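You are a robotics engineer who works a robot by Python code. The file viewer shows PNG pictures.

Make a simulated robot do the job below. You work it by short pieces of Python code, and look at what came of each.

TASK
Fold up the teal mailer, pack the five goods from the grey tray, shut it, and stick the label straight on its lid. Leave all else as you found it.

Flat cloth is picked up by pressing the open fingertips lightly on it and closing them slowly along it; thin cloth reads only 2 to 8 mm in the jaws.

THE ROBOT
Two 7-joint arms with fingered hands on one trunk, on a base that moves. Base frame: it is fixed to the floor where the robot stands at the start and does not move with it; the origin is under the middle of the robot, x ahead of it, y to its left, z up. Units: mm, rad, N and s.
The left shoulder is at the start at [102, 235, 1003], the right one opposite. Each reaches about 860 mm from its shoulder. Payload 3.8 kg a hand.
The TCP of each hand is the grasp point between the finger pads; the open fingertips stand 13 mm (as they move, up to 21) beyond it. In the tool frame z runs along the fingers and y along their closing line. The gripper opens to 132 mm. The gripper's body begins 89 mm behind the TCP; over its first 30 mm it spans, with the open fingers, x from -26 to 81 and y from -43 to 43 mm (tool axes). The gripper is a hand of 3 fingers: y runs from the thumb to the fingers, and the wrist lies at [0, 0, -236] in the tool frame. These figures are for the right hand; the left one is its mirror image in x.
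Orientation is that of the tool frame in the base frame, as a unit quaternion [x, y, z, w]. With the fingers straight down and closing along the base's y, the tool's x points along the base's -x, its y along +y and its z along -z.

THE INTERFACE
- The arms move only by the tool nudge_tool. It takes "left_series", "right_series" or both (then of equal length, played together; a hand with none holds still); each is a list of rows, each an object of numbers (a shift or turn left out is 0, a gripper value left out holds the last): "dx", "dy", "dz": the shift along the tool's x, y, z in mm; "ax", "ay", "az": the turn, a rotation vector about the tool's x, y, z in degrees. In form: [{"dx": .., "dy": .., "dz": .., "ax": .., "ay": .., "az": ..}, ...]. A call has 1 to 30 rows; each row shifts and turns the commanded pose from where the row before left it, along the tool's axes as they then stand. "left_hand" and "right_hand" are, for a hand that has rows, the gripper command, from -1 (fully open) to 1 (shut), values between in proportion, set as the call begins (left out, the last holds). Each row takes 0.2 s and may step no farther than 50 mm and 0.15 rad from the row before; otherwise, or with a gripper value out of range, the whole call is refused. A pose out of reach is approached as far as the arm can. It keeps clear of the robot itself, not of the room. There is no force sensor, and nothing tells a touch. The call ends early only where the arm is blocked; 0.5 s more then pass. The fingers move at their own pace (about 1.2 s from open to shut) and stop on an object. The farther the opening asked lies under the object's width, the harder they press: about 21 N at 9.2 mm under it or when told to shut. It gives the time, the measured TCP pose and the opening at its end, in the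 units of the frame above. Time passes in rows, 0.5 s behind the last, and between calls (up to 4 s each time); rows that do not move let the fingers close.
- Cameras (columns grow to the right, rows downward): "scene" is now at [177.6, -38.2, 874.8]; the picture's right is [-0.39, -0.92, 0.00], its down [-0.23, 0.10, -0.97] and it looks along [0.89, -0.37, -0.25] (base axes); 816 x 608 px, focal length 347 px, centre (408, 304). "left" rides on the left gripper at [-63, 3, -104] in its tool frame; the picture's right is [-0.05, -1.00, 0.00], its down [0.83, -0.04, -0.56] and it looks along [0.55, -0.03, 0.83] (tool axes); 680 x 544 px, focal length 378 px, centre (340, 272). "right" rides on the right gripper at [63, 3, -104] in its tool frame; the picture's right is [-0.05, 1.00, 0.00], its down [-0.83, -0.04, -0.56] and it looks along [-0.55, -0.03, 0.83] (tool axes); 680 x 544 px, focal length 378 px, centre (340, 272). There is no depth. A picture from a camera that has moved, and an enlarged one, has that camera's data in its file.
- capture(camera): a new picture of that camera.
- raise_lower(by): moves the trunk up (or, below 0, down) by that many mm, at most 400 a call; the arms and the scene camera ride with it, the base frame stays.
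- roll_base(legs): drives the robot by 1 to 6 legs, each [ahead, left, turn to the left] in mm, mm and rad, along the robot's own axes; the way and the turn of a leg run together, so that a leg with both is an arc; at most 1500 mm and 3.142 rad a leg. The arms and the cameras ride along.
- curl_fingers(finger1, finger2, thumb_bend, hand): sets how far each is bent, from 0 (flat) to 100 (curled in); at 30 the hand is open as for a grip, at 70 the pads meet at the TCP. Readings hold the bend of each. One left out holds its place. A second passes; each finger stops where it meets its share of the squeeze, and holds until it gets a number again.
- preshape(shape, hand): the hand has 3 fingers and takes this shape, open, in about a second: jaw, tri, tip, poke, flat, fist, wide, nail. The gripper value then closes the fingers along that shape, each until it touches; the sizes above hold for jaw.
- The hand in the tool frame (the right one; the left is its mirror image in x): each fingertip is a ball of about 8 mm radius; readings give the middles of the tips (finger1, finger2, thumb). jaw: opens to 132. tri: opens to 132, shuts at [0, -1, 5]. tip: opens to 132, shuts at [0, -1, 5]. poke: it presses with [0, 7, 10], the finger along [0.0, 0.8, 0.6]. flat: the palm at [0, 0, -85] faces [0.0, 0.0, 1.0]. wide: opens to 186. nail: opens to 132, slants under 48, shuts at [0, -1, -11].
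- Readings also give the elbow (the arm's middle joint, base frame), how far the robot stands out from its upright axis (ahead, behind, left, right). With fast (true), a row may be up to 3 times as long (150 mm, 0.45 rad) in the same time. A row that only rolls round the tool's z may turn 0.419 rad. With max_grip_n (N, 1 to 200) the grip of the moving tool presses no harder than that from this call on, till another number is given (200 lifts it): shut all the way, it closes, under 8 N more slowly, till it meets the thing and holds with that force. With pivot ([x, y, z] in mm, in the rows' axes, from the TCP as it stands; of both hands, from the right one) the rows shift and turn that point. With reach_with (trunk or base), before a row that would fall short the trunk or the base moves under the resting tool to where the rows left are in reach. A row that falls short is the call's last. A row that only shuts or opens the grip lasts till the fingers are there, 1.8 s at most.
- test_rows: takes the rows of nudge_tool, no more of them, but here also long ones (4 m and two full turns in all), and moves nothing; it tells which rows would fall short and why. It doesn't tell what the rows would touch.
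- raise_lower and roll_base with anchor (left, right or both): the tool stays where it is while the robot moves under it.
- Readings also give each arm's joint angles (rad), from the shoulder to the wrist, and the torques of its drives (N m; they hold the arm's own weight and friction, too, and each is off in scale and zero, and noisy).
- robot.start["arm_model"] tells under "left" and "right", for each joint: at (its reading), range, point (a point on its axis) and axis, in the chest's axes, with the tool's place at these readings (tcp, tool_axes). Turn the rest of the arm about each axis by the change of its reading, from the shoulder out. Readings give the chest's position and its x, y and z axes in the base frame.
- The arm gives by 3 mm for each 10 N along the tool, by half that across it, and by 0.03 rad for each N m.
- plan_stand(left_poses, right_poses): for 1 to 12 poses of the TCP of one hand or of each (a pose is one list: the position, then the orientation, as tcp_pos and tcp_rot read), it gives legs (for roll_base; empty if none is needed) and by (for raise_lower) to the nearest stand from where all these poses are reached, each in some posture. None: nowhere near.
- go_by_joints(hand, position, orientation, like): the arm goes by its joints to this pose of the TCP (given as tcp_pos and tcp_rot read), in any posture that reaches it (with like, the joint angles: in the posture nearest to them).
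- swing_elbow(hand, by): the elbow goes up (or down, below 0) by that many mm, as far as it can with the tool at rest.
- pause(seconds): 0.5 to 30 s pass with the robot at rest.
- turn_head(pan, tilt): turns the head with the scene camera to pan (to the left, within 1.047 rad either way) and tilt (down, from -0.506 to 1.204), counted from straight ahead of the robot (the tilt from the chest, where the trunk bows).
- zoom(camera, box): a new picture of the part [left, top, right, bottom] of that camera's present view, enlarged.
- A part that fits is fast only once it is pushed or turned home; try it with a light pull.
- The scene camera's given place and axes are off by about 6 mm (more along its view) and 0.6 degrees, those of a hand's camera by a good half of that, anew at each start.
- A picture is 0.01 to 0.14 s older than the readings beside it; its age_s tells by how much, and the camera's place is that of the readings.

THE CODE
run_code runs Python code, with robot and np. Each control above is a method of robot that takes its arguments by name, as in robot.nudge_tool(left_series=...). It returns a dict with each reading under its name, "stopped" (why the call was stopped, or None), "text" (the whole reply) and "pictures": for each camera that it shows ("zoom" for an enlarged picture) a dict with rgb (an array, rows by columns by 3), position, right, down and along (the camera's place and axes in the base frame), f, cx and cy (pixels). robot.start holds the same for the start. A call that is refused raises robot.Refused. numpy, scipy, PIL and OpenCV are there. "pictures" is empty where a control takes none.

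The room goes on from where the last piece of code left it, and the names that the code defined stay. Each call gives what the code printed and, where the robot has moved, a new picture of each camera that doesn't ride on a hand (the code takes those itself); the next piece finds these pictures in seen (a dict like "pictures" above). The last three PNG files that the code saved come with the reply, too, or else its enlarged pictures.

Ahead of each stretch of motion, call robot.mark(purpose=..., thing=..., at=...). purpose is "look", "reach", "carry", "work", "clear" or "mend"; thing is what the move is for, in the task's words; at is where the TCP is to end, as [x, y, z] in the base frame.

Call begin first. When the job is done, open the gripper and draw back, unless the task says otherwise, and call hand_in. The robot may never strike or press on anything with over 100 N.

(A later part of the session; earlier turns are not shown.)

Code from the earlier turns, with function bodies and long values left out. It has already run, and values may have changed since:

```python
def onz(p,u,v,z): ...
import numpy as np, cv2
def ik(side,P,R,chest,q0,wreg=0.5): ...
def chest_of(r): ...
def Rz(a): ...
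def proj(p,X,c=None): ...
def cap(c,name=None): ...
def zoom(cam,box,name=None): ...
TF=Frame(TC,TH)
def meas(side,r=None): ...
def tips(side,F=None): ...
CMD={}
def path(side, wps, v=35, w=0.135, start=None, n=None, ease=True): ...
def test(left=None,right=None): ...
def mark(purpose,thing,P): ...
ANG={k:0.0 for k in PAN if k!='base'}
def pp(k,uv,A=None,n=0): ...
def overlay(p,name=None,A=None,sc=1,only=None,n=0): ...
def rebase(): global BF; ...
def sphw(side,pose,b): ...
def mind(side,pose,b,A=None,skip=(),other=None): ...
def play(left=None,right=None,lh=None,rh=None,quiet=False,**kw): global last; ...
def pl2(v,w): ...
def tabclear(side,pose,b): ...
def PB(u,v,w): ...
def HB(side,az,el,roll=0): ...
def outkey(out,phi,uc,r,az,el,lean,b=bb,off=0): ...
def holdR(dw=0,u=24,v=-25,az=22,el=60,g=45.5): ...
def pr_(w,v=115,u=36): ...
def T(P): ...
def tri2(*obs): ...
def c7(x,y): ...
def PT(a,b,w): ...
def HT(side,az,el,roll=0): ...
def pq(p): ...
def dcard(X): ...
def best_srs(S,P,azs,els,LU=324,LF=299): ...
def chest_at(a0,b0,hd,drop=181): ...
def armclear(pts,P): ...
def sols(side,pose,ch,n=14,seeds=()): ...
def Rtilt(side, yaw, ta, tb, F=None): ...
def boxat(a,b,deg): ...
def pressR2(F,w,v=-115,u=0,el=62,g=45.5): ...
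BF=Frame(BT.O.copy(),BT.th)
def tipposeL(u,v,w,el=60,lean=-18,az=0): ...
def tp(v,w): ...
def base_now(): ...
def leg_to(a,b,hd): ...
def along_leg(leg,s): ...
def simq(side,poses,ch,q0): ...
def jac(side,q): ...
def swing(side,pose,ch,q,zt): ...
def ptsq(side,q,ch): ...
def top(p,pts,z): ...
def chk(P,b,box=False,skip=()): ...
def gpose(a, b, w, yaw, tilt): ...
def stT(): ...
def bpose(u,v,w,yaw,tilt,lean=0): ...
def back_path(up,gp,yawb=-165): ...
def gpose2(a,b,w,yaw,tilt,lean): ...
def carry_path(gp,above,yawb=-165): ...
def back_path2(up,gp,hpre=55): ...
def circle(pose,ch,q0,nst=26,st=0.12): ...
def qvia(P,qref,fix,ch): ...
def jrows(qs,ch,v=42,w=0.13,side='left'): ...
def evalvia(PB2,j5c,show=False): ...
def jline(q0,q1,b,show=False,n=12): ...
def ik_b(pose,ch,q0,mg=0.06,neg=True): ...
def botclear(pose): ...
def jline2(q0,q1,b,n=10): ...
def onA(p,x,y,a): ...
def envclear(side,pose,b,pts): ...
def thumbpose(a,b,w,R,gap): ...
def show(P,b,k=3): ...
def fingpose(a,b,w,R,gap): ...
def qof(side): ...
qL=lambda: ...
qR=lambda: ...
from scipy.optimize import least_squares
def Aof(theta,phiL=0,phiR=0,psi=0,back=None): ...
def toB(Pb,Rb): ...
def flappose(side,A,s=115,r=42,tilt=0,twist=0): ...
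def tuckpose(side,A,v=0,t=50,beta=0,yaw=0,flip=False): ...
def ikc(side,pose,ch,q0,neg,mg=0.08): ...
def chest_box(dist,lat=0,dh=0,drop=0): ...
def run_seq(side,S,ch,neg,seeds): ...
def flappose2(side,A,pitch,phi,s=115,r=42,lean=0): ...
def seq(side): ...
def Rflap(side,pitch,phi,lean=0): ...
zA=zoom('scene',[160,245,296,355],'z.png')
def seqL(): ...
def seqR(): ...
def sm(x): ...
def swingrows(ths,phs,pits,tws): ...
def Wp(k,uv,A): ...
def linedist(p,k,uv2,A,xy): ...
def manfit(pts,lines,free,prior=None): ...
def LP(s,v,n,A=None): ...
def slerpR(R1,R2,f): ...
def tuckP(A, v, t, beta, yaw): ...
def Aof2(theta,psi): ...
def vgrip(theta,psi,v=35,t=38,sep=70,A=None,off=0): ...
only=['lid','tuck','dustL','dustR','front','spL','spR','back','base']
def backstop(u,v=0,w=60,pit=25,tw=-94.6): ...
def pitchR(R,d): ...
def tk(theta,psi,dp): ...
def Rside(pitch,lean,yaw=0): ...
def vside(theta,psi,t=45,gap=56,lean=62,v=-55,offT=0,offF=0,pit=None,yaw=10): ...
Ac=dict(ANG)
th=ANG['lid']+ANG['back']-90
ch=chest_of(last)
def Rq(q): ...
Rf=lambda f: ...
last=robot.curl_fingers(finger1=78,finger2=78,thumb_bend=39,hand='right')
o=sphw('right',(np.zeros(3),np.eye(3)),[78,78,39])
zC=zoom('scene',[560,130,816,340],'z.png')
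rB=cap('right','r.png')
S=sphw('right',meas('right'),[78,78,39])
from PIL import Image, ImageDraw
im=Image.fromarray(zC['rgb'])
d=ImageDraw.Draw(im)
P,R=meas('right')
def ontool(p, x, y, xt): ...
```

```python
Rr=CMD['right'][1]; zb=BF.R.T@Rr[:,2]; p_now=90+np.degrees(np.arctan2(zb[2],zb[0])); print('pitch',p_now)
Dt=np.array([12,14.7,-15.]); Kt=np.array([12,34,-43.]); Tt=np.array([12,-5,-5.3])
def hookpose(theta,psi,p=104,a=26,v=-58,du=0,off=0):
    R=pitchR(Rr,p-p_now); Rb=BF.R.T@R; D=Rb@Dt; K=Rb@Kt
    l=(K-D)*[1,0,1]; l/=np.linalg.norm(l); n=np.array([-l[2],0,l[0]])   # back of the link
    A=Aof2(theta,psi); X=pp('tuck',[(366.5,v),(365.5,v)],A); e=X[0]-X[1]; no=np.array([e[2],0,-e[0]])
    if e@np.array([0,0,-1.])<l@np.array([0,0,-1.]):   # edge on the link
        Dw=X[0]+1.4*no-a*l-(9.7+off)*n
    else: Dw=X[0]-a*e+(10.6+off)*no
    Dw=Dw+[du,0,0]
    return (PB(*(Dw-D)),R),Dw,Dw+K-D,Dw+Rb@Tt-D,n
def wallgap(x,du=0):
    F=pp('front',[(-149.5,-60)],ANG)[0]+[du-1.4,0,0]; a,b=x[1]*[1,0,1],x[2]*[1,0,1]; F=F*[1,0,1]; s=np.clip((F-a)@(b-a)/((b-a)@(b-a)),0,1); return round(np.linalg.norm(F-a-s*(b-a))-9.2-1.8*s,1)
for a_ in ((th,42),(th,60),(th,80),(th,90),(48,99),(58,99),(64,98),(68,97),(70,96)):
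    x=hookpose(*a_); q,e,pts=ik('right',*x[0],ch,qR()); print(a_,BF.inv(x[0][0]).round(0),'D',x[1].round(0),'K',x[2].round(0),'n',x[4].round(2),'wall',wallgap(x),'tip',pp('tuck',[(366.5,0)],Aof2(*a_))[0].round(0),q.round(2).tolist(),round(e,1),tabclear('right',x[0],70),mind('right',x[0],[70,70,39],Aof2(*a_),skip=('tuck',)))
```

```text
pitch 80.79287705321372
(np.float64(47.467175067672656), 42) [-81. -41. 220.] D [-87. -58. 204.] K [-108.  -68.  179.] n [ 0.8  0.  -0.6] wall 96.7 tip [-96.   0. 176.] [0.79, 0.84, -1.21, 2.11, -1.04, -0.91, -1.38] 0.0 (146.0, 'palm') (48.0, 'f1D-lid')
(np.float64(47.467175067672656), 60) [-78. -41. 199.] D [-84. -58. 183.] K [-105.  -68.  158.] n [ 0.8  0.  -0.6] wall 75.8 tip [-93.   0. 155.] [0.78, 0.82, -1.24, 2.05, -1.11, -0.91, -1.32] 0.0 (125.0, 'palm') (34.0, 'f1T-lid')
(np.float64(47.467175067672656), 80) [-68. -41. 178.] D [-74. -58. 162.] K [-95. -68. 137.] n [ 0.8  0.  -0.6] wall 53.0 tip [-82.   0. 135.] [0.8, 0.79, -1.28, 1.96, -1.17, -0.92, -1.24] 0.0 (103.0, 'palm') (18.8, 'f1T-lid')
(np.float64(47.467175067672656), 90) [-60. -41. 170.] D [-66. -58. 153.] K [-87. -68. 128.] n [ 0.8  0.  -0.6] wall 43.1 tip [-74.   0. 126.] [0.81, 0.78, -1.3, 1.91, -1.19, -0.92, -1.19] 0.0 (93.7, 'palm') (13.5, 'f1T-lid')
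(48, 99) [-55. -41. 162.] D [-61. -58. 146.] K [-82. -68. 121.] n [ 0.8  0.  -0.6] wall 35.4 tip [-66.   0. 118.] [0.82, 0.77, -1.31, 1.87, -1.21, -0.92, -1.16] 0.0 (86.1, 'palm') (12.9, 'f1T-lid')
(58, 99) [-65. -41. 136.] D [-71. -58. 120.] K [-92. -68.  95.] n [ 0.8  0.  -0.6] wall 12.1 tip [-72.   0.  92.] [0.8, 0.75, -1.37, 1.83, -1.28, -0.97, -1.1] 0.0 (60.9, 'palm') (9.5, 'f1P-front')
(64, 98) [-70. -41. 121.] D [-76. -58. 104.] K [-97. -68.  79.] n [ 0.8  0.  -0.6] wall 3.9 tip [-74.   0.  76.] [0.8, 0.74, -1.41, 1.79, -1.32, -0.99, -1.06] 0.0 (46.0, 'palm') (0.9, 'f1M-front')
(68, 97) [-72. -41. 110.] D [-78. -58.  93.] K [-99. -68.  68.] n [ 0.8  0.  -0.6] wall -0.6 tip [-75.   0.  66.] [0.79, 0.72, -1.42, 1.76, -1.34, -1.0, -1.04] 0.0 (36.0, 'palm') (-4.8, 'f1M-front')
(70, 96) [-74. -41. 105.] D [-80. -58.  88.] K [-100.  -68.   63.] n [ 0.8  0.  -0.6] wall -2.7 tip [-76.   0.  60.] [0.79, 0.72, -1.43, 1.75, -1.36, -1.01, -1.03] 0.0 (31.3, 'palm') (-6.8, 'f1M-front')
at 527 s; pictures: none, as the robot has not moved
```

```python
pre=hookpose(th,42,a=28,off=14)[0]
PA=path('right',[pre])
seq_=[(th,42,4,0),(th,50,0,1),(th,60,0,3),(th,70,0,4.5),(th,80,0,6),(48,90,0,7),(48.5,97,0,7),(49,100,0,7)]
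PR=PA+[hookpose(t_,p_,a=28,off=o_,du=d_)[0] for t_,p_,o_,d_ in seq_]
print([BF.inv(p[0]).round(0).tolist() for p in PR]); print([mind('right',p,[70,70,39],Ac) for p in PA])
mark('work','mailer tuck flap',PR[-1][0])
r=play(right=PR)
sB=cap('scene'); lB=cap('left'); rB=cap('right','r.png'); zB=zoom('scene',[320,150,630,410],'z.png')
```

```text
[[-126.0, -80.0, 197.0], [-116.0, -69.0, 207.0], [-106.0, -58.0, 216.0], [-96.0, -47.0, 226.0], [-91.0, -41.0, 231.0], [-83.0, -41.0, 224.0], [-78.0, -41.0, 212.0], [-74.0, -41.0, 201.0], [-68.0, -41.0, 190.0], [-61.0, -41.0, 180.0], [-53.0, -41.0, 170.0], [-49.0, -41.0, 164.0], [-48.0, -41.0, 161.0]]
[(15.9, 'f1T-tuck'), (14.8, 'f1D-tuck'), (13.9, 'f1M-tuck'), (12.3, 'f1M-tuck'), (10.4, 'f1M-tuck')]
left tcp [107.5   5.8  62.3] meas-cmd [-1.9  1.2  0.3] [-0.3  0.1  0.4] gap 124.9 q [1.54, 0.25, -1.41, 0.66, -1.88, 1.12, -0.7] tq [16.7, 4.5, 2.7, 0.8, 0.2, 0.1, -0.1]
   tips [[126.6, 74.3, 63.9], [104.6, 76.3, 55.3], [102.2, -64.4, 56.4]]
right tcp [-48.8 -41.6 160.8] meas-cmd [-0.9 -0.3 -0. ] [-0.3  0.2 -0.1] gap 41.4 q [0.72, 0.72, -1.18, 1.84, -1.26, -0.8, -1.2] tq [9.8, 4.1, 4.4, 2.4, 0.1, -0.0, 0.0]
   tips [[-51.7, -53.8, 167.6], [-59.0, -31.8, 162.7], [-60.3, -38.4, 221.2]]
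at 531 s; pictures: scene, r.png, z.png
```

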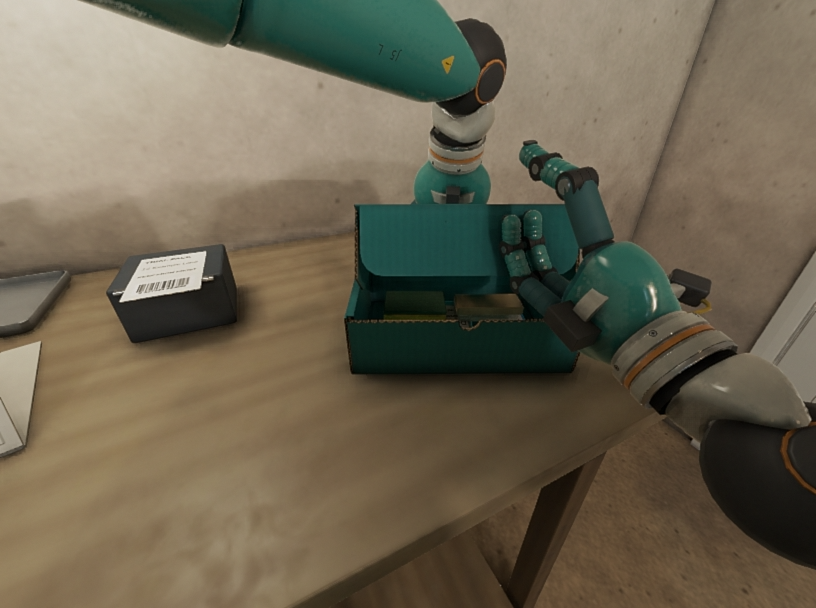

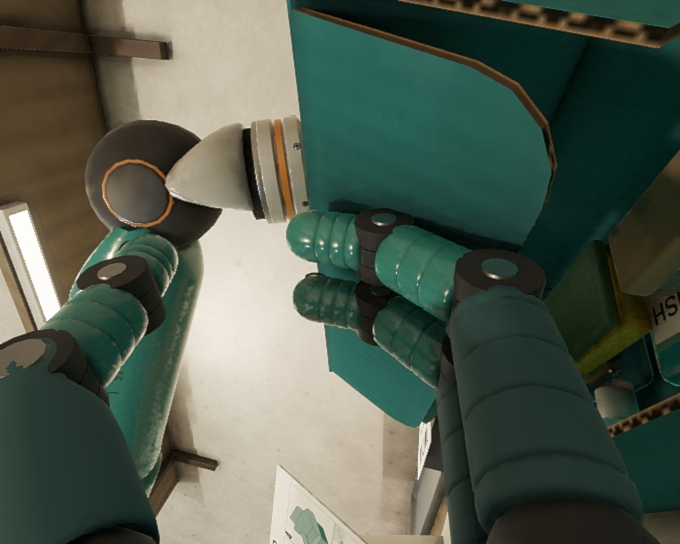

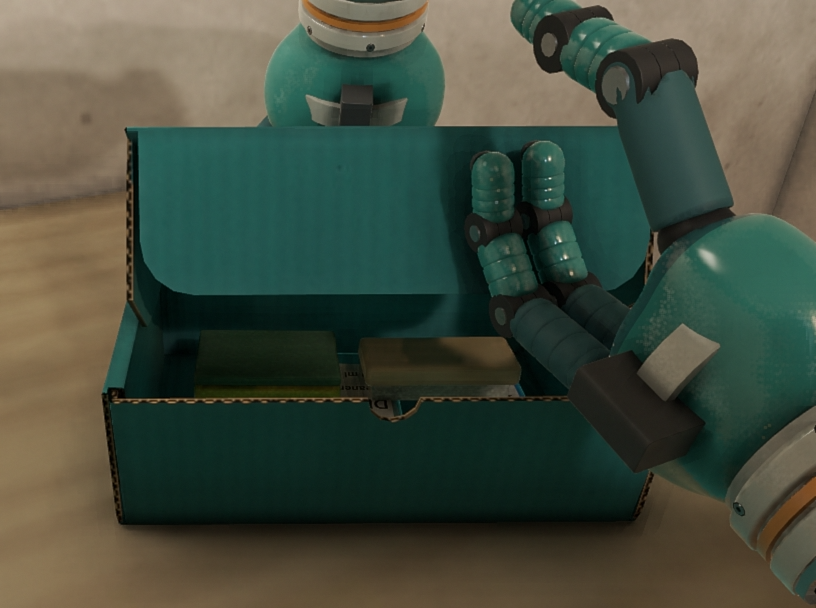

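```python
ANG.update(Aof2(50,105))
manfit([(zB,'lid',(299.3,110),(128,131)),(zB,'front',(-149.5,0),(395,400)),(zB,'front',(-76.5,117.3),(124,522)),(zB,'base',(-76.5,-120.2),(637,520)),(zB,'dustL',(270.5,173.5),(130,300)),(rB,'dustR',(270.5,-173.5),(660,38)),(rB,'lid',(299.3,110),(329,371))],
       [(zB,'tuck',[(366.5,80),(366.5,-80)],(220,293)),(zB,'tuck',[(366.5,80),(366.5,-80)],(430,293)),(zB,'lid',[(299.3,80),(299.3,-80)],(560,129)),
        (rB,'tuck',[(366.5,80),(366.5,-80)],(525,246)),(rB,'lid',[(299.3,80),(299.3,-80)],(292,10)),(rB,'lid',[(299.3,80),(299.3,-80)],(311,200)),(rB,'front',[(-149.5,100),(-149.5,-100)],(675,405)),(rB,'front',[(-149.5,100),(-149.5,-100)],(615,432))],
       ['du','dv','dth','back','lid','tuck','front'],prior={'back':(85,0.3)})
overlay(zB,'o1.png',only=only); overlay(rB,'o3.png',sc=1.5,only=only)
P,R=meas('right'); X=pp('tuck',[(299.3,-60),(300.3,-60)],ANG); e=X[1]-X[0]
for nm,c in (('D',Dt),('K',Kt),('T',Tt)):
    c=BF.inv(P+R@c); print(nm,c.round(1),round((c-X[0])@e,1),round((c-X[0])@np.array([e[2],0,-e[0]]),1))
print('tip',pp('tuck',[(366.5,-60)],ANG),'front top',pp('front',[(-149.5,-60)],ANG))
```

```text
{'du': 0.3, 'dv': -0.0, 'dth': 0.4, 'back': 86.0, 'lid': 52.7, 'tuck': 108.7, 'front': 86.2} theta 48.7 [-1.1, -1.3, -0.3, -0.4, 1.6, 1.2, -1.6, 0.2, -0.1, -0.9, 0.9, 0.2, 0.8, 0.6, -0.3, 0.2, 0.9, 1.0, 0.4, -0.7, -0.1, 0.1, 0.0, -0.0, 0.0, -0.0, -0.1, 0.2, -0.0, 0.3]
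D [-54.9 -58.4 144.5] 36.1 11.9
K [-75.6 -68.6 119.6] 67.2 21.4
T [-50.9 -54.5 165.8] 15.0 16.4
tip [[-55.9 -60.4 111.3]] front top [[-80.6 -60.6  74.2]]
at 531 s; pictures: o1.png, o3.png
```

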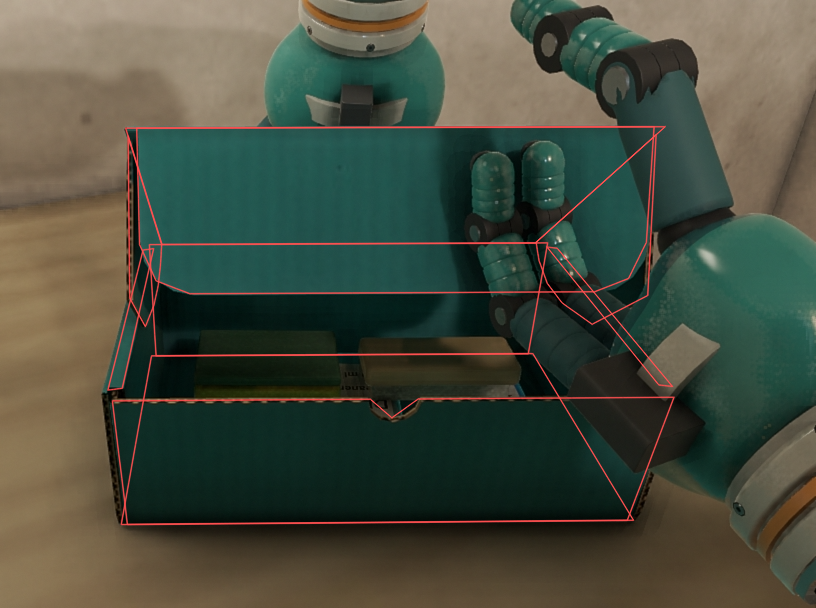

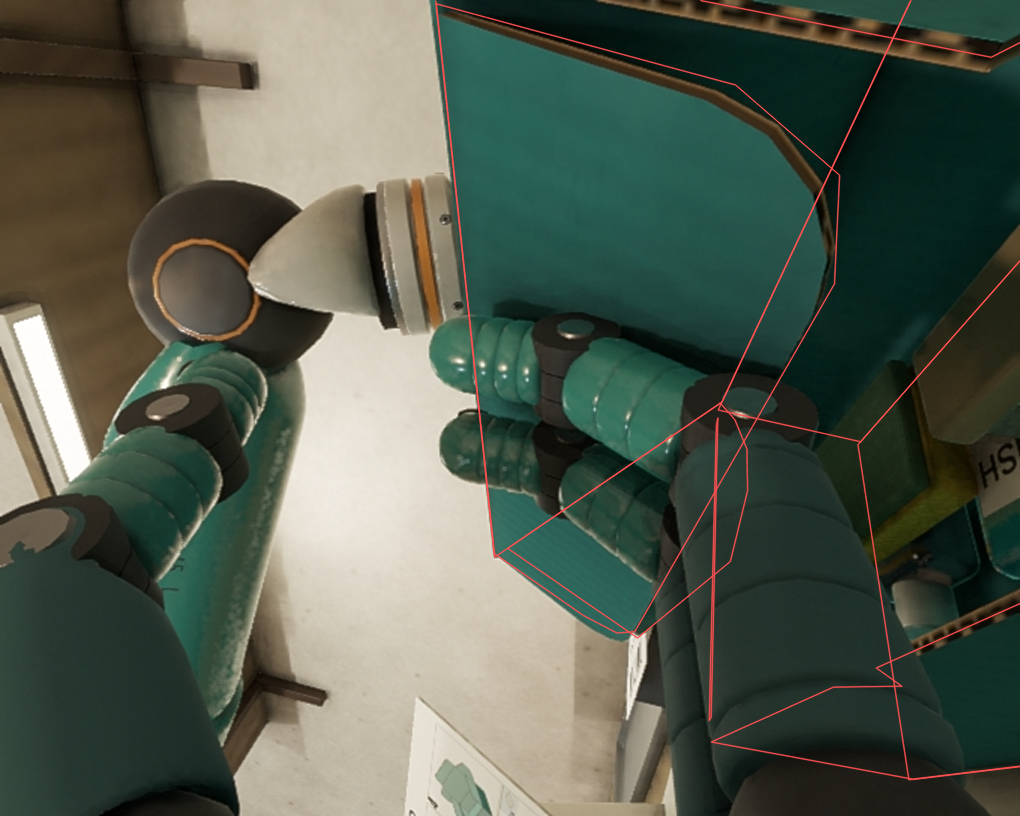

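```python
rebase(); Ac=dict(ANG); Ac['dustL']=Ac['dustR']=89; th=ANG['lid']+ANG['back']-90
x=hookpose(th,108.7,a=31,off=1.3); print(BF.inv(x[0][0]).round(1),BF.inv(CMD['right'][0]).round(1))
dlt=CMD['right'][0]-x[0][0]
seq_=[(52,107,104),(56,105,103),(60,102,101),(63,100,99),(66,98,96),(68,96.5,93),(70,95,90)]
HP=[]
for t_,p_,pp_ in seq_:
    x=hookpose(t_,p_,p=pp_,a=31,off=1.3); HP.append((x[0][0]+dlt,x[0][1]))
    A=Aof2(t_,p_); X=pp('tuck',[(299.3,-60),(300.3,-60)],A); e=X[1]-X[0]
    print((t_,p_),BF.inv(HP[-1][0]).round(0),'wall',wallgap(x),'tip',pp('tuck',[(366.5,0)],A)[0].round(0),'fingertip off face',round((x[3]-X[0])@np.array([e[2],0,-e[0]]),1),mind('right',HP[-1],[70,70,39],A,skip=('tuck',)))
mark('work','mailer lid',HP[-1][0])
r=play(right=HP[:3])
sB=cap('scene'); rB=cap('right','r.png'); zB=zoom('scene',[320,170,630,410],'z.png')
```

```text
[-49.5 -41.3 160.9] [-48.5 -40.9 160.8]
(52, 107) [-53. -41. 153.] wall 26.7 tip [-60.   0. 104.] fingertip off face 15.8 (8.5, 'f1T-lid')
(56, 105) [-58. -41. 144.] wall 18.0 tip [-64.   0.  95.] fingertip off face 14.7 (9.1, 'f1T-lid')
(60, 102) [-62. -41. 135.] wall 11.5 tip [-69.   0.  85.] fingertip off face 13.6 (8.5, 'f1P-front')
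(63, 100) [-65. -41. 127.] wall 8.5 tip [-71.   0.  78.] fingertip off face 12.5 (5.1, 'f1P-front')
(66, 98) [-67. -41. 119.] wall 7.0 tip [-74.   0.  71.] fingertip off face 11.0 (3.1, 'f1M-front')
(68, 96.5) [-68. -41. 114.] wall 5.8 tip [-75.   0.  66.] fingertip off face 9.6 (1.3, 'f1M-front')
(70, 95) [-69. -41. 108.] wall 4.0 tip [-76.   0.  61.] fingertip off face 8.3 (-0.6, 'f1M-front')
left tcp [107.4   5.5  61.7] meas-cmd [-1.7  1.6 -0.3] [-0.  -0.1  0.5] gap 124.4 q [1.55, 0.26, -1.41, 0.67, -1.88, 1.12, -0.7] tq [17.5, 4.1, 3.2, 0.4, 0.1, 0.2, -0.1]
   tips [[126.9, 73.9, 63.7], [105.0, 76.0, 55.1], [101.4, -65.8, 55.7]]
right tcp [-63.3 -40.7 134.1] meas-cmd [-0.8  0.2 -0.4] [0.1 0.2 0. ] gap 42.4 q [0.69, 0.73, -1.21, 1.85, -1.25, -0.81, -1.19] tq [9.9, 4.2, 4.5, 3.0, 0.0, -0.3, -0.0]
   tips [[-67.6, -53.8, 140.4], [-73.3, -31.0, 136.6], [-71.5, -38.0, 195.0]]
at 532 s; pictures: scene, r.png, z.png
```

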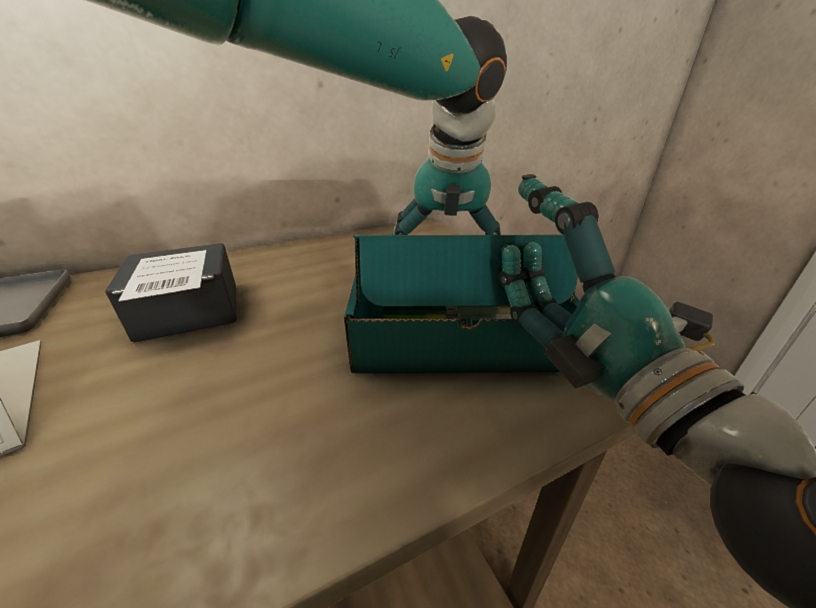

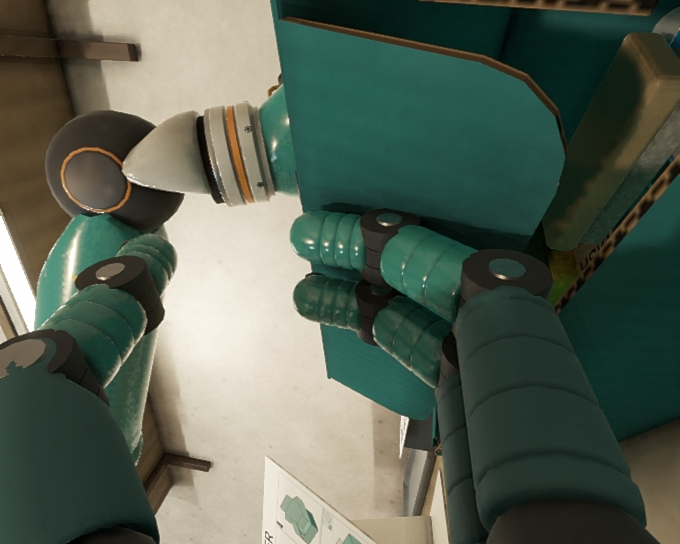

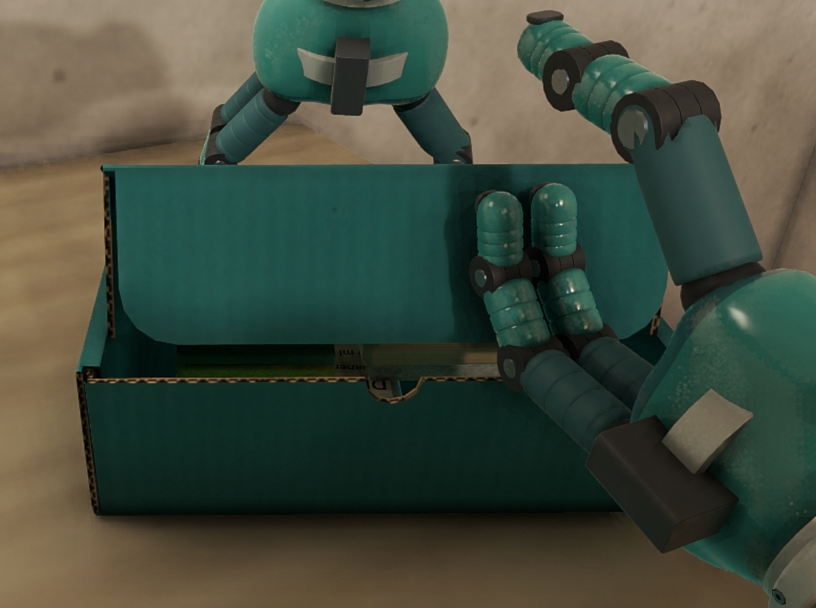

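```python
ANG.update(Aof2(59,103))
manfit([(zB,'lid',(299.3,110),(106,169)),(zB,'front',(-149.5,0),(396,380)),(zB,'front',(-76.5,117.3),(101,514)),(rB,'lid',(299.3,110),(329,378))],
       [(zB,'tuck',[(366.5,80),(366.5,-80)],(220,343)),(zB,'tuck',[(366.5,80),(366.5,-80)],(430,344)),(zB,'lid',[(299.3,80),(299.3,-80)],(560,167)),
        (rB,'tuck',[(366.5,80),(366.5,-80)],(530,246)),(rB,'lid',[(299.3,80),(299.3,-80)],(275,10)),(rB,'lid',[(299.3,80),(299.3,-80)],(301,200)),(rB,'front',[(-149.5,100),(-149.5,-100)],(675,166)),(rB,'front',[(-149.5,100),(-149.5,-100)],(565,302))],
       ['du','back','lid','tuck','front'],prior={'back':(86,0.3)})
tipx=pp('tuck',[(366.5,-60)],ANG)[0]; print('tip',tipx,'front top',pp('front',[(-149.5,-60)],ANG))
if tipx[0]>-73:
    r=play(right=HP[3:])
    sB=cap('scene'); rB=cap('right','r.png'); zB=zoom('scene',[320,170,630,410],'z.png')
```

```text
{'du': 0.3, 'back': 86.1, 'lid': 64.4, 'tuck': 97.3, 'front': 87.3} theta 60.5 [-2.0, -1.4, -1.4, -1.8, 1.2, 0.2, -0.5, 1.3, -0.4, 0.6, 1.2, -0.1, 0.2, -1.4, -1.5, 1.8, 0.0, 0.0, 0.1, -0.3, 0.1, 0.0]
tip [-73.9 -60.   85.8] front top [[-79.6 -60.   74.3]]
at 532 s; pictures: none, as the robot has not moved
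```

```python
overlay(rB,'o3.png',sc=1.5,only=['tuck','lid','front','dustR'])
P,R=meas('right'); X=pp('tuck',[(299.3,-60),(300.3,-60)],ANG); e=X[1]-X[0]
for nm,c in (('D',Dt),('K',Kt),('T',Tt)):
    c=BF.inv(P+R@c); print(nm,c.round(1),round((c-X[0])@e,1),round((c-X[0])@np.array([e[2],0,-e[0]]),1))
print(last['right_fingertips'],last['right_bend'])
```

```text
D [-70.3 -57.4 118. ] 36.0 8.8
K [-92.4 -67.3  94.2] 66.4 20.3
T [-65.1 -53.7 139.1] 14.5 12.0
[[11.3, -6.8, -7.4], [-12.3, -4.6, -5.5], [-0.3, -61.4, 4.1]] [79.0, 78.0, 41.0]
at 532 s; pictures: o3.png
```

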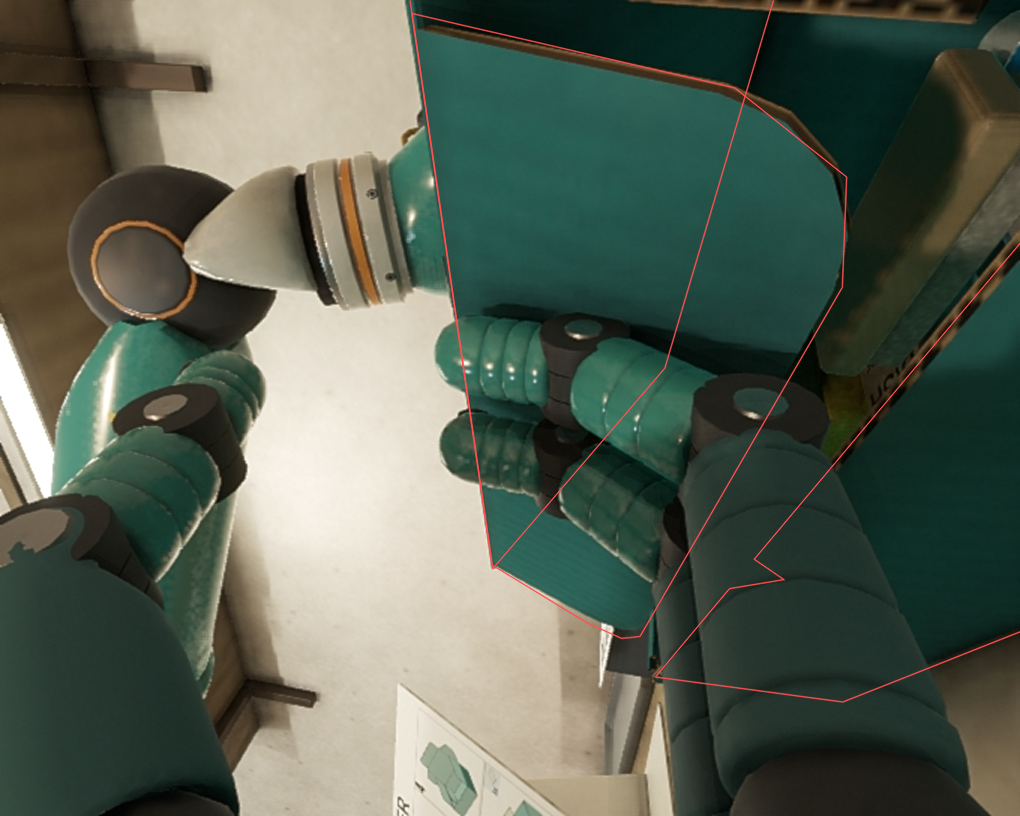

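```python
seq_=[(61,102,98,2.5),(63,100,95,4),(66,98,92,4),(68,96.5,88,3.5),(70,95,85,3)]
HP=[]
for t_,p_,pp_,d_ in seq_:
    x=hookpose(t_,p_,p=pp_,a=31,off=1.3,du=d_); HP.append((x[0][0]+dlt,x[0][1])); print(wallgap(x),end=' ')
r=play(right=HP)
sB=cap('scene'); rB=cap('right','r.png'); zB=zoom('scene',[320,170,630,410],'z.png')
```

```text
10.7 9.2 7.2 6.4 4.4 left tcp [107.6   5.3  62.3] meas-cmd [-1.4  1.5  0.3] [-0.1 -0.1  0.6] gap 125.1 q [1.55, 0.26, -1.41, 0.67, -1.88, 1.13, -0.69] tq [16.9, 4.4, 3.1, 0.7, 0.2, 0.2, -0.1]
   tips [[127.0, 73.7, 64.1], [105.1, 75.8, 55.5], [101.8, -66.0, 56.5]]
right tcp [-67.6 -40.3 107.3] meas-cmd [-2.9  0.6  0.1] [ 0.4 -0.1 -0.1] gap 41.1 q [0.75, 0.78, -1.23, 1.97, -0.78, -0.8, -1.42] tq [10.8, 3.8, 5.3, 2.9, -0.4, -0.2, 0.0]
   tips [[-70.1, -53.4, 114.5], [-76.5, -30.6, 112.5], [-59.0, -37.9, 168.2]]
at 534 s; pictures: scene, r.png, z.png
```

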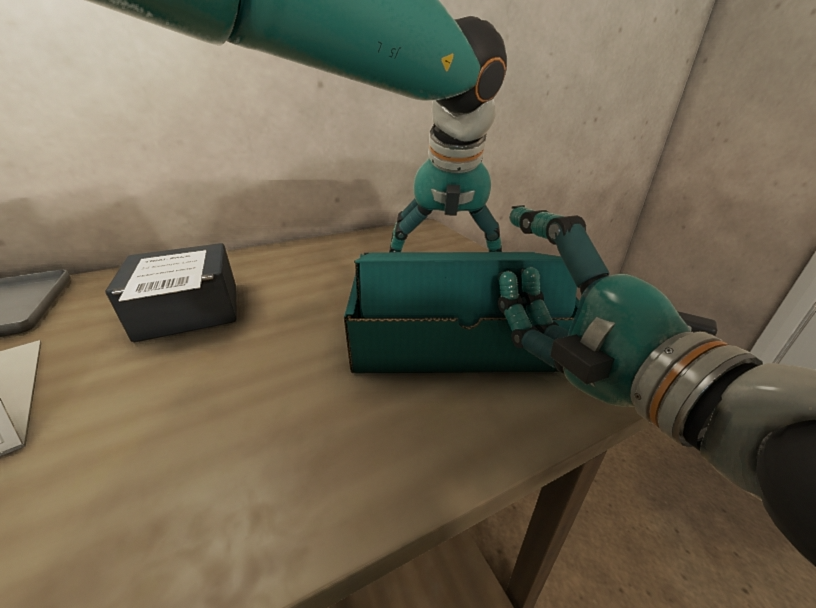

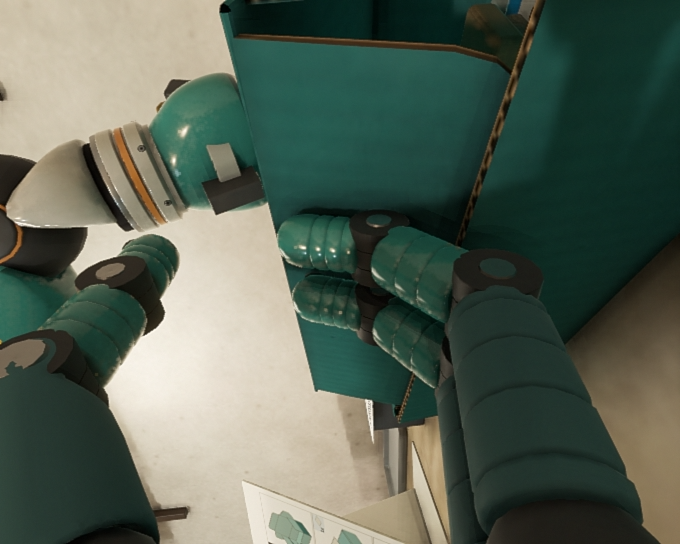

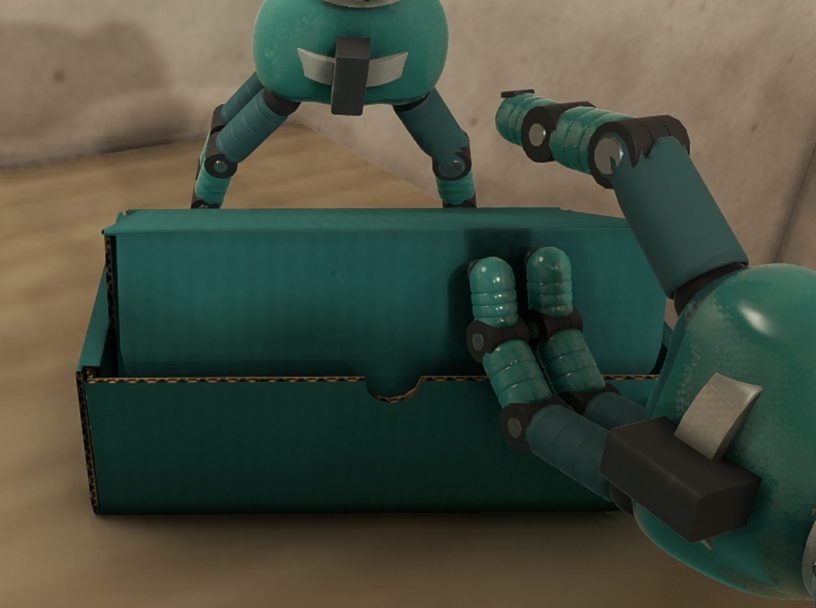

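```python
zD=zoom('scene',[104,232,240,346],'z.png')
print(T(zD['position']),T(zA['position']))
```

```text
[-109.  411.  261.] [-123.  448.  268.]
at 534 s; pictures: z.png
```

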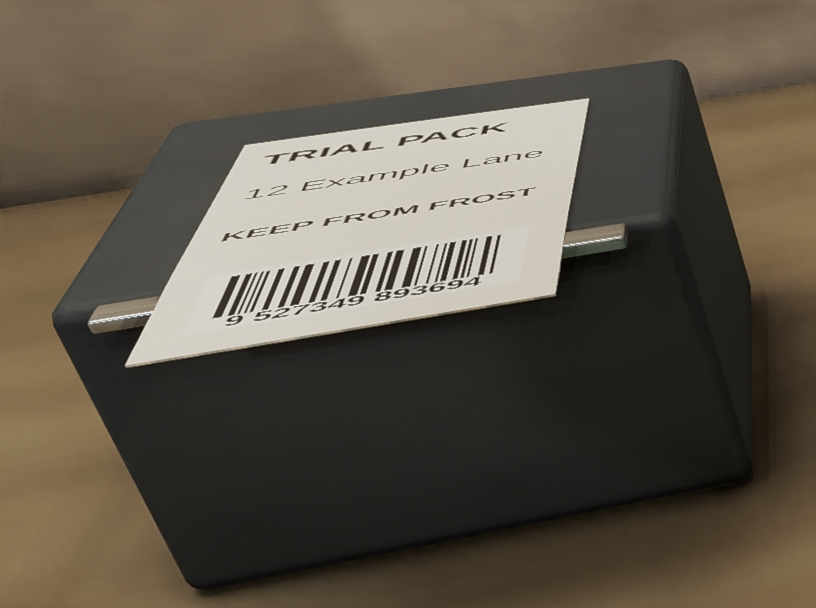

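```python
obsD={'zD':(zD,{'bl':(192,592),'br':(754,484),'tl':(51,320),'tr':(670,218),'Bl':(175,121),'Br':(684,58),'nl':(126,365),'nr':(556,294),'fl':(245,145),'fr':(589,98)}),
      'zA':(zA,{'bl':(178,588),'br':(697,491),'tl':(84,318),'tr':(643,243),'Bl':(174,144),'Br':(637,92),'nl':(163,364),'nr':(548,310),'fl':(241,166),'fr':(555,129)})}
def dmodel(x):
    a,b,yw,Wd,Dd,H,la,lb,ly,LW,LL=x; R=Rz(np.radians(yw)); R2=Rz(np.radians(ly)); O=np.array([a,b,0]); L=np.array([la,lb,H+1])
    M={'bl':O+R@[0,Wd/2,0],'br':O+R@[0,-Wd/2,0],'tl':O+R@[0,Wd/2,H],'tr':O+R@[0,-Wd/2,H],'Bl':O+R@[Dd,Wd/2,H],'Br':O+R@[Dd,-Wd/2,H],
       'nl':L+R2@[0,LW/2,0],'nr':L+R2@[0,-LW/2,0],'fl':L+R2@[LL,LW/2,0],'fr':L+R2@[LL,-LW/2,0]}
    return M
def f(x):
    M=dmodel(x); r=[]
    for p,o in obsD.values():
        for k,xy in o.items(): r+=list((np.ravel(proj(p,PT(*M[k])))[:2]-xy)*(1 if k[0] in 'nf' else 0.5))
    return r
r_=least_squares(f,[345,523,-3,118,110,75,318,525,-3,76,114]); print(np.round(r_.x,1).tolist(),np.round(r_.fun,1).tolist()); DM=r_.x
```

```text
[341.9, 519.7, -2.6, 118.5, 110.2, 73.0, 309.2, 521.2, -2.3, 76.4, 116.7] [0.6, 0.7, -0.9, -1.8, -0.7, -2.1, 0.8, 0.2, 1.1, 0.9, 0.2, -0.7, 0.6, 0.7, 0.6, -0.7, 1.8, 0.3, 0.5, 0.3, 0.3, 0.4, -0.8, 2.6, -0.6, 0.6, 0.8, -0.9, -0.6, 0.5, -0.4, -0.3, -1.8, 1.6, -0.2, -2.2, 0.1, 0.8, -1.7, -0.3]
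at 534 s; pictures: none, as the robot has not moved
```

```python
def Rlab(yaw,pitch,F):   # left hand, thumb on top, camera on the left; pitch 90 = level
    return F.R@Rz(np.radians(yaw))@Rflap('left',pitch,0)
LN=np.array([DM[6],DM[7],DM[5]+1]); lyaw=DM[8]; ld=np.array([np.cos(np.radians(lyaw)),np.sin(np.radians(lyaw)),0])
def labpose(depth,dw=0,pitch=84):
    R=Rlab(lyaw,pitch,TF); return (PT(*(LN+depth*ld+[0,0,dw]))-5*R[:,2],R)
ch=chest_of(last)
for neg,seed in ((True,[0.5,0.8,-0.8,2,-1.2,-0.8,1.]),(False,[0.5,0.8,-0.8,2,1.8,0.8,-2.])):
    for p in (labpose(-45,8),labpose(14),labpose(-30,60)):
        q,e=ikc('left',p,ch,np.array(seed),neg); pts=ik('left',*p,ch,q)[2]; print(neg,q.round(2).tolist(),round(e,1),'elbow',T(pts[3]).round(0),'wrist',T(pts[5]).round(0))
pre=labpose(-42,6); Rc=CMD['left'][1]
wl=[(CMD['left'][0]+BF.R@np.array([7,0,35.]),Rc,22),(PB(100,50,150),slerpR(Rc,pre[1],0.15)),(PB(30,190,175),slerpR(Rc,pre[1],0.55)),(pre[0]+np.array([0,0,45.]),slerpR(Rc,pre[1],0.88)),pre]
PL=path('left',wl); o=simq('left',PL,ch,qL())
for p,x in zip(PL,o): print(T(p[0]).round(0),x[0].round(2).tolist(),round(x[1],1),mind('left',p,45,Aof2(70,92)),envclear('left',p,45,x[2]))
```

```text
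True [0.43, 0.84, -1.05, 2.09, -0.79, -1.74, -1.44] 0.0 elbow [ 70. 823. 162.] wrist [ 24. 532. 107.]
True [0.54, 0.9, -1.07, 1.95, -0.66, -1.63, -1.33] 0.0 elbow [ 98. 815. 188.] wrist [ 83. 530.  99.]
True [0.38, 0.83, -0.84, 2.2, -0.76, -1.68, -1.64] 0.0 elbow [ 62. 830. 158.] wrist [ 39. 532. 159.]
False [-0.19, -0.32, 0.22, 1.94, -0.43, 0.1, -2.92] 61.1 elbow [-253.  641.   82.] wrist [ 24. 532. 107.]
False [0.04, -0.32, 0.39, 1.77, -0.47, 0.1, -2.92] 53.7 elbow [-203.  613.   76.] wrist [ 83. 530.  99.]
False [-0.13, -0.32, 0.24, 1.98, -0.45, 0.1, -2.92] 74.1 elbow [-232.  628.   79.] wrist [ 39. 532. 159.]
[296. 166.  72.] [1.57, 0.23, -1.4, 0.61, -1.86, 1.13, -0.75] 0.0 (10.6, 'f2D-back') {'hand_card': 417, 'arm_card': 269, 'wall': 277, 'disp': 223}
[300. 165.  94.] [1.6, 0.25, -1.38, 0.62, -1.85, 1.16, -0.76] 0.0 (22.9, 'f2T-back') {'hand_card': 419, 'arm_card': 272, 'wall': 273, 'disp': 227}
[303. 175. 118.] [1.6, 0.4, -1.38, 0.88, -1.91, 1.16, -0.54] 0.0 (32.3, 'f2T-lid') {'hand_card': 408, 'arm_card': 238, 'wall': 273, 'disp': 219}
[305. 199. 142.] [1.59, 0.56, -1.37, 1.17, -2.01, 1.16, -0.29] 0.0 (44.4, 'f2T-lid') {'hand_card': 383, 'arm_card': 201, 'wall': 274, 'disp': 200}
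[306. 222. 153.] [1.55, 0.68, -1.36, 1.38, -2.12, 1.16, -0.08] 0.0 (46.7, 'f2T-lid') {'hand_card': 359, 'arm_card': 176, 'wall': 277, 'disp': 179}
[307. 244. 159.] [1.5, 0.77, -1.34, 1.54, -2.24, 1.16, 0.12] 0.0 (46.2, 'f2T-lid') {'hand_card': 336, 'arm_card': 158, 'wall': 279, 'disp': 160}
[308. 268. 165.] [1.45, 0.85, -1.31, 1.68, -2.37, 1.18, 0.3] 0.0 (50.6, 'f2T-lid') {'hand_card': 314, 'arm_card': 145, 'wall': 281, 'disp': 141}
[309. 292. 169.] [1.39, 0.92, -1.29, 1.81, -2.5, 1.21, 0.47] 0.0 (59.2, 'f2T-dustL') {'hand_card': 289, 'arm_card': 134, 'wall': 284, 'disp': 122}
[308. 316. 172.] [1.32, 0.98, -1.26, 1.92, -2.63, 1.25, 0.63] 0.0 (70.1, 'f2T-dustL') {'hand_card': 264, 'arm_card': 125, 'wall': 288, 'disp': 104}
[306. 341. 174.] [1.25, 1.02, -1.24, 2.02, -2.76, 1.31, 0.78] 0.0 (82.4, 'f2T-dustL') {'hand_card': 237, 'arm_card': 118, 'wall': 293, 'disp': 86}
[302. 367. 175.] [1.52, 1.1, -1.65, 2.11, -2.84, 1.29, 1.21] 0.0 (93.0, 'block-lid') {'hand_card': 210, 'arm_card': 155, 'wall': 300, 'disp': 68}
[295. 396. 173.] [2.15, 0.76, -2.55, 2.18, -2.84, 1.23, 2.09] 2.8 (102.8, 'block-lid') {'hand_card': 183, 'arm_card': 204, 'wall': 307, 'disp': 51}
[286. 432. 167.] [2.1, 0.76, -2.55, 2.25, -2.84, 1.43, 2.23] 9.9 (120.8, 'block-lid') {'hand_card': 157, 'arm_card': 183, 'wall': 315, 'disp': 40}
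[276. 469. 158.] [2.01, 0.75, -2.55, 2.31, -2.84, 1.62, 2.38] 15.8 (143.1, 'block-lid') {'hand_card': 130, 'arm_card': 162, 'wall': 323, 'disp': 38}
[268. 501. 146.] [1.91, 0.72, -2.55, 2.32, -2.84, 1.8, 2.54] 18.4 (162.4, 'block-outL') {'hand_card': 105, 'arm_card': 144, 'wall': 331, 'disp': 37}
[263. 520. 133.] [1.82, 0.69, -2.55, 2.3, -2.84, 1.92, 2.69] 15.6 (165.1, 'block-outL') {'hand_card': 90, 'arm_card': 131, 'wall': 335, 'disp': 39}
[262. 523. 118.] [1.74, 0.65, -2.55, 2.24, -2.84, 1.99, 2.82] 6.3 (153.4, 'block-outL') {'hand_card': 90, 'arm_card': 121, 'wall': 337, 'disp': 40}
[262. 523.  94.] [1.69, 0.58, -2.55, 2.13, -2.77, 1.99, 2.98] 5.7 (138.0, 'block-outL') {'hand_card': 93, 'arm_card': 113, 'wall': 338, 'disp': 40}
[262. 523.  81.] [1.64, 0.58, -2.51, 2.08, -2.77, 1.99, 2.98] 10.2 (131.4, 'block-outL') {'hand_card': 94, 'arm_card': 110, 'wall': 338, 'disp': 40}
at 534 s; pictures: none, as the robot has not moved
```

```python
RL=CMD['left'][1]; RLb=BF.R.T@RL
tl=np.array(last['left_fingertips']); print(tl, (RLb@tl.T).T.round(1))
low=(RLb@tl[1]+RLb@tl[2])/2
def lpress(theta,s=92,v=4,up=0):
    X=LP(s,v,-1.4,Aof2(theta,92))+[0,0,10.5+up]; return (PB(*(X-low)),RL)
c0=BF.inv(CMD['left'][0])
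wl=[(PB(*(c0+[6,0,38])),RL,20),(PB(75,4,135),RL),lpress(70,up=22),lpress(70,up=3)+(12,)]
PL=path('left',wl); n1=len(PL)
PL+=[lpress(t_) for t_ in (73,77,81,85,88,90.5)]+[lpress(91,up=-1.5)]
cR=BF.inv(CMD['right'][0]); RR=CMD['right'][1]
back=path('right',[(PB(*(cR+[-22,-3,2])),RR,10),(PB(-135,-48,104),RR)])
PR=[CMD['right']]*(n1-2)+back; PR+= [PR[-1]]*(len(PL)-len(PR))
o=simq('left',PL,chest_of(last),qL())
def hh(pl,pr,bl,br):
    a=sphw('left',pl,bl); b=sphw('right',pr,br); D=np.linalg.norm(a[0][:,None]-b[0][None],axis=2)-a[1][:,None]-b[1][None]; i,j=np.unravel_index(D.argmin(),D.shape); return round(D.min()),a[2][i],b[2][j]
for p,pr,x in zip(PL,PR,o): print(BF.inv(p[0]).round(0),x[0].round(2).tolist(),mind('left',p,32,Aof2(70,92)),BF.inv(pr[0]).round(0),hh(p,pr,32,[70,70,39]))
test(PL,PR)
```

```text
[[-11.7  70.    5. ]
 [ 11.9  69.7   4.7]
 [  0.4 -71.7   3.9]] [[ 20.1  68.2   1.9]
 [ -1.8  70.5  -6.6]
 [ -6.5 -71.3  -6. ]]
[112.   4.  70.] [1.57, 0.24, -1.4, 0.61, -1.86, 1.13, -0.75] (8.9, 'thD-back') [-65. -41. 107.] (78, 'block', 'thT')
[115.   4.  88.] [1.59, 0.25, -1.39, 0.62, -1.85, 1.15, -0.76] (18.7, 'thD-back') [-65. -41. 107.] (85, 'block', 'thT')
[112.   4. 108.] [1.62, 0.29, -1.38, 0.69, -1.85, 1.19, -0.73] (27.3, 'thT-lid') [-65. -41. 107.] (89, 'block', 'thT')
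[ 85.   4. 131.] [1.64, 0.4, -1.39, 0.96, -1.87, 1.26, -0.57] (36.7, 'thT-lid') [-65. -41. 107.] (80, 'block', 'thT')
[ 51.   4. 140.] [1.64, 0.48, -1.39, 1.18, -1.89, 1.31, -0.43] (33.7, 'thT-lid') [-65. -41. 107.] (65, 'thP', 'thT')
[ 12.   4. 145.] [1.65, 0.54, -1.39, 1.38, -1.91, 1.36, -0.29] (25.1, 'thT-lid') [-65. -41. 107.] (31, 'thP', 'thT')
[ -0.   4. 145.] [1.65, 0.55, -1.4, 1.44, -1.92, 1.37, -0.24] (21.4, 'thT-lid') [-65. -41. 107.] (22, 'thP', 'thT')
[ -0.   4. 135.] [1.63, 0.54, -1.41, 1.44, -1.93, 1.36, -0.24] (11.7, 'thT-lid') [-66. -41. 108.] (17, 'thP', 'thT')
[ -0.   4. 127.] [1.62, 0.54, -1.41, 1.43, -1.94, 1.35, -0.23] (4.1, 'thT-lid') [-74. -42. 109.] (20, 'thP', 'thT')
[ -2.   4. 119.] [1.61, 0.53, -1.42, 1.43, -1.95, 1.34, -0.23] (-3.6, 'thT-lid') [-87. -44. 109.] (29, 'thP', 'thT')
[ -4.   4. 113.] [1.6, 0.53, -1.43, 1.44, -1.96, 1.33, -0.22] (-8.0, 'f2T-lid') [-115.  -46.  106.] (49, 'palm', 'thT')
[ -5.   4. 107.] [1.59, 0.53, -1.43, 1.44, -1.97, 1.33, -0.21] (-8.4, 'f2D-lid') [-135.  -48.  104.] (61, 'palm', 'thT')
[ -6.   4. 101.] [1.58, 0.52, -1.44, 1.44, -1.98, 1.32, -0.2] (-9.1, 'f2D-lid') [-135.  -48.  104.] (57, 'palm', 'thT')
[-6.  4. 96.] [1.58, 0.52, -1.44, 1.43, -1.99, 1.31, -0.2] (-9.5, 'f2M-lid') [-135.  -48.  104.] (55, 'palm', 'thT')
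[-6.  4. 92.] [1.57, 0.52, -1.45, 1.43, -1.99, 1.31, -0.2] (-9.3, 'thM-lid') [-135.  -48.  104.] (53, 'palm', 'thT')
[-6.  4. 90.] [1.57, 0.51, -1.45, 1.43, -2.0, 1.31, -0.2] (-9.9, 'f2M-lid') [-135.  -48.  104.] (53, 'palm', 'thT')
left_series every row is in reach
left fingertips at the last pose, as now bent (base frame): [[597.0, -175.0, 892.0], [581.0, -159.0, 883.0], [486.0, -265.0, 884.0]]
right_series every row is in reach
right fingertips at the last pose, as now bent (base frame): [[394.0, -181.0, 912.0], [405.0, -159.0, 910.0], [414.0, -176.0, 965.0]]
at 534 s; pictures: scene
```

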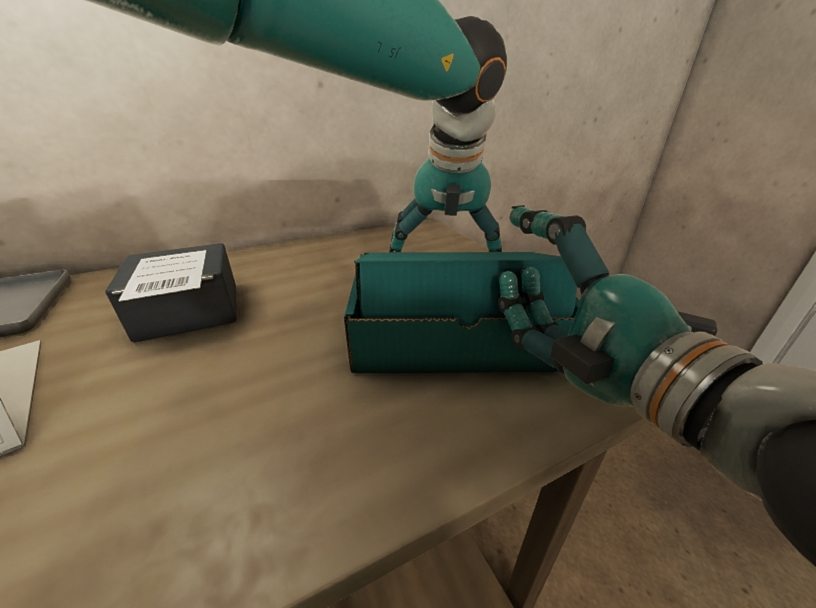

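```python
PR=[CMD['right']]*(n1-3)+back; PR+=[PR[-1]]*(len(PL)-len(PR))
mark('work','mailer lid',PL[-1][0])
r=play(left=PL,right=PR)
sB=cap('scene'); lB=cap('left','l.png'); rB=cap('right','r.png'); zB=zoom('scene',[320,200,630,420],'z.png')
```

```text
left tcp [-6.7  4.2 91.3] meas-cmd [-0.5 -0.1  1.8] [-0.2 -0.1  0.3] gap 123.8 q [1.57, 0.52, -1.46, 1.44, -1.99, 1.3, -0.18] tq [15.0, 4.2, 4.0, -0.1, -0.0, 0.4, 0.0]
   tips [[13.0, 72.6, 93.0], [-8.5, 76.1, 84.4], [-12.9, -67.1, 85.6]]
right tcp [-135.4  -50.4  105. ] meas-cmd [-0.4 -2.4  1. ] [ 0.4  0.1 -0.1] gap 43.2 q [0.61, 0.87, -1.26, 2.16, -0.88, -0.88, -1.45] tq [8.3, 4.3, 4.1, 4.4, -0.7, -0.0, -0.0]
   tips [[-136.6, -64.2, 110.0], [-144.4, -40.6, 110.3], [-126.2, -47.6, 167.0]]
at 538 s; pictures: scene, l.png, r.png, z.png
```

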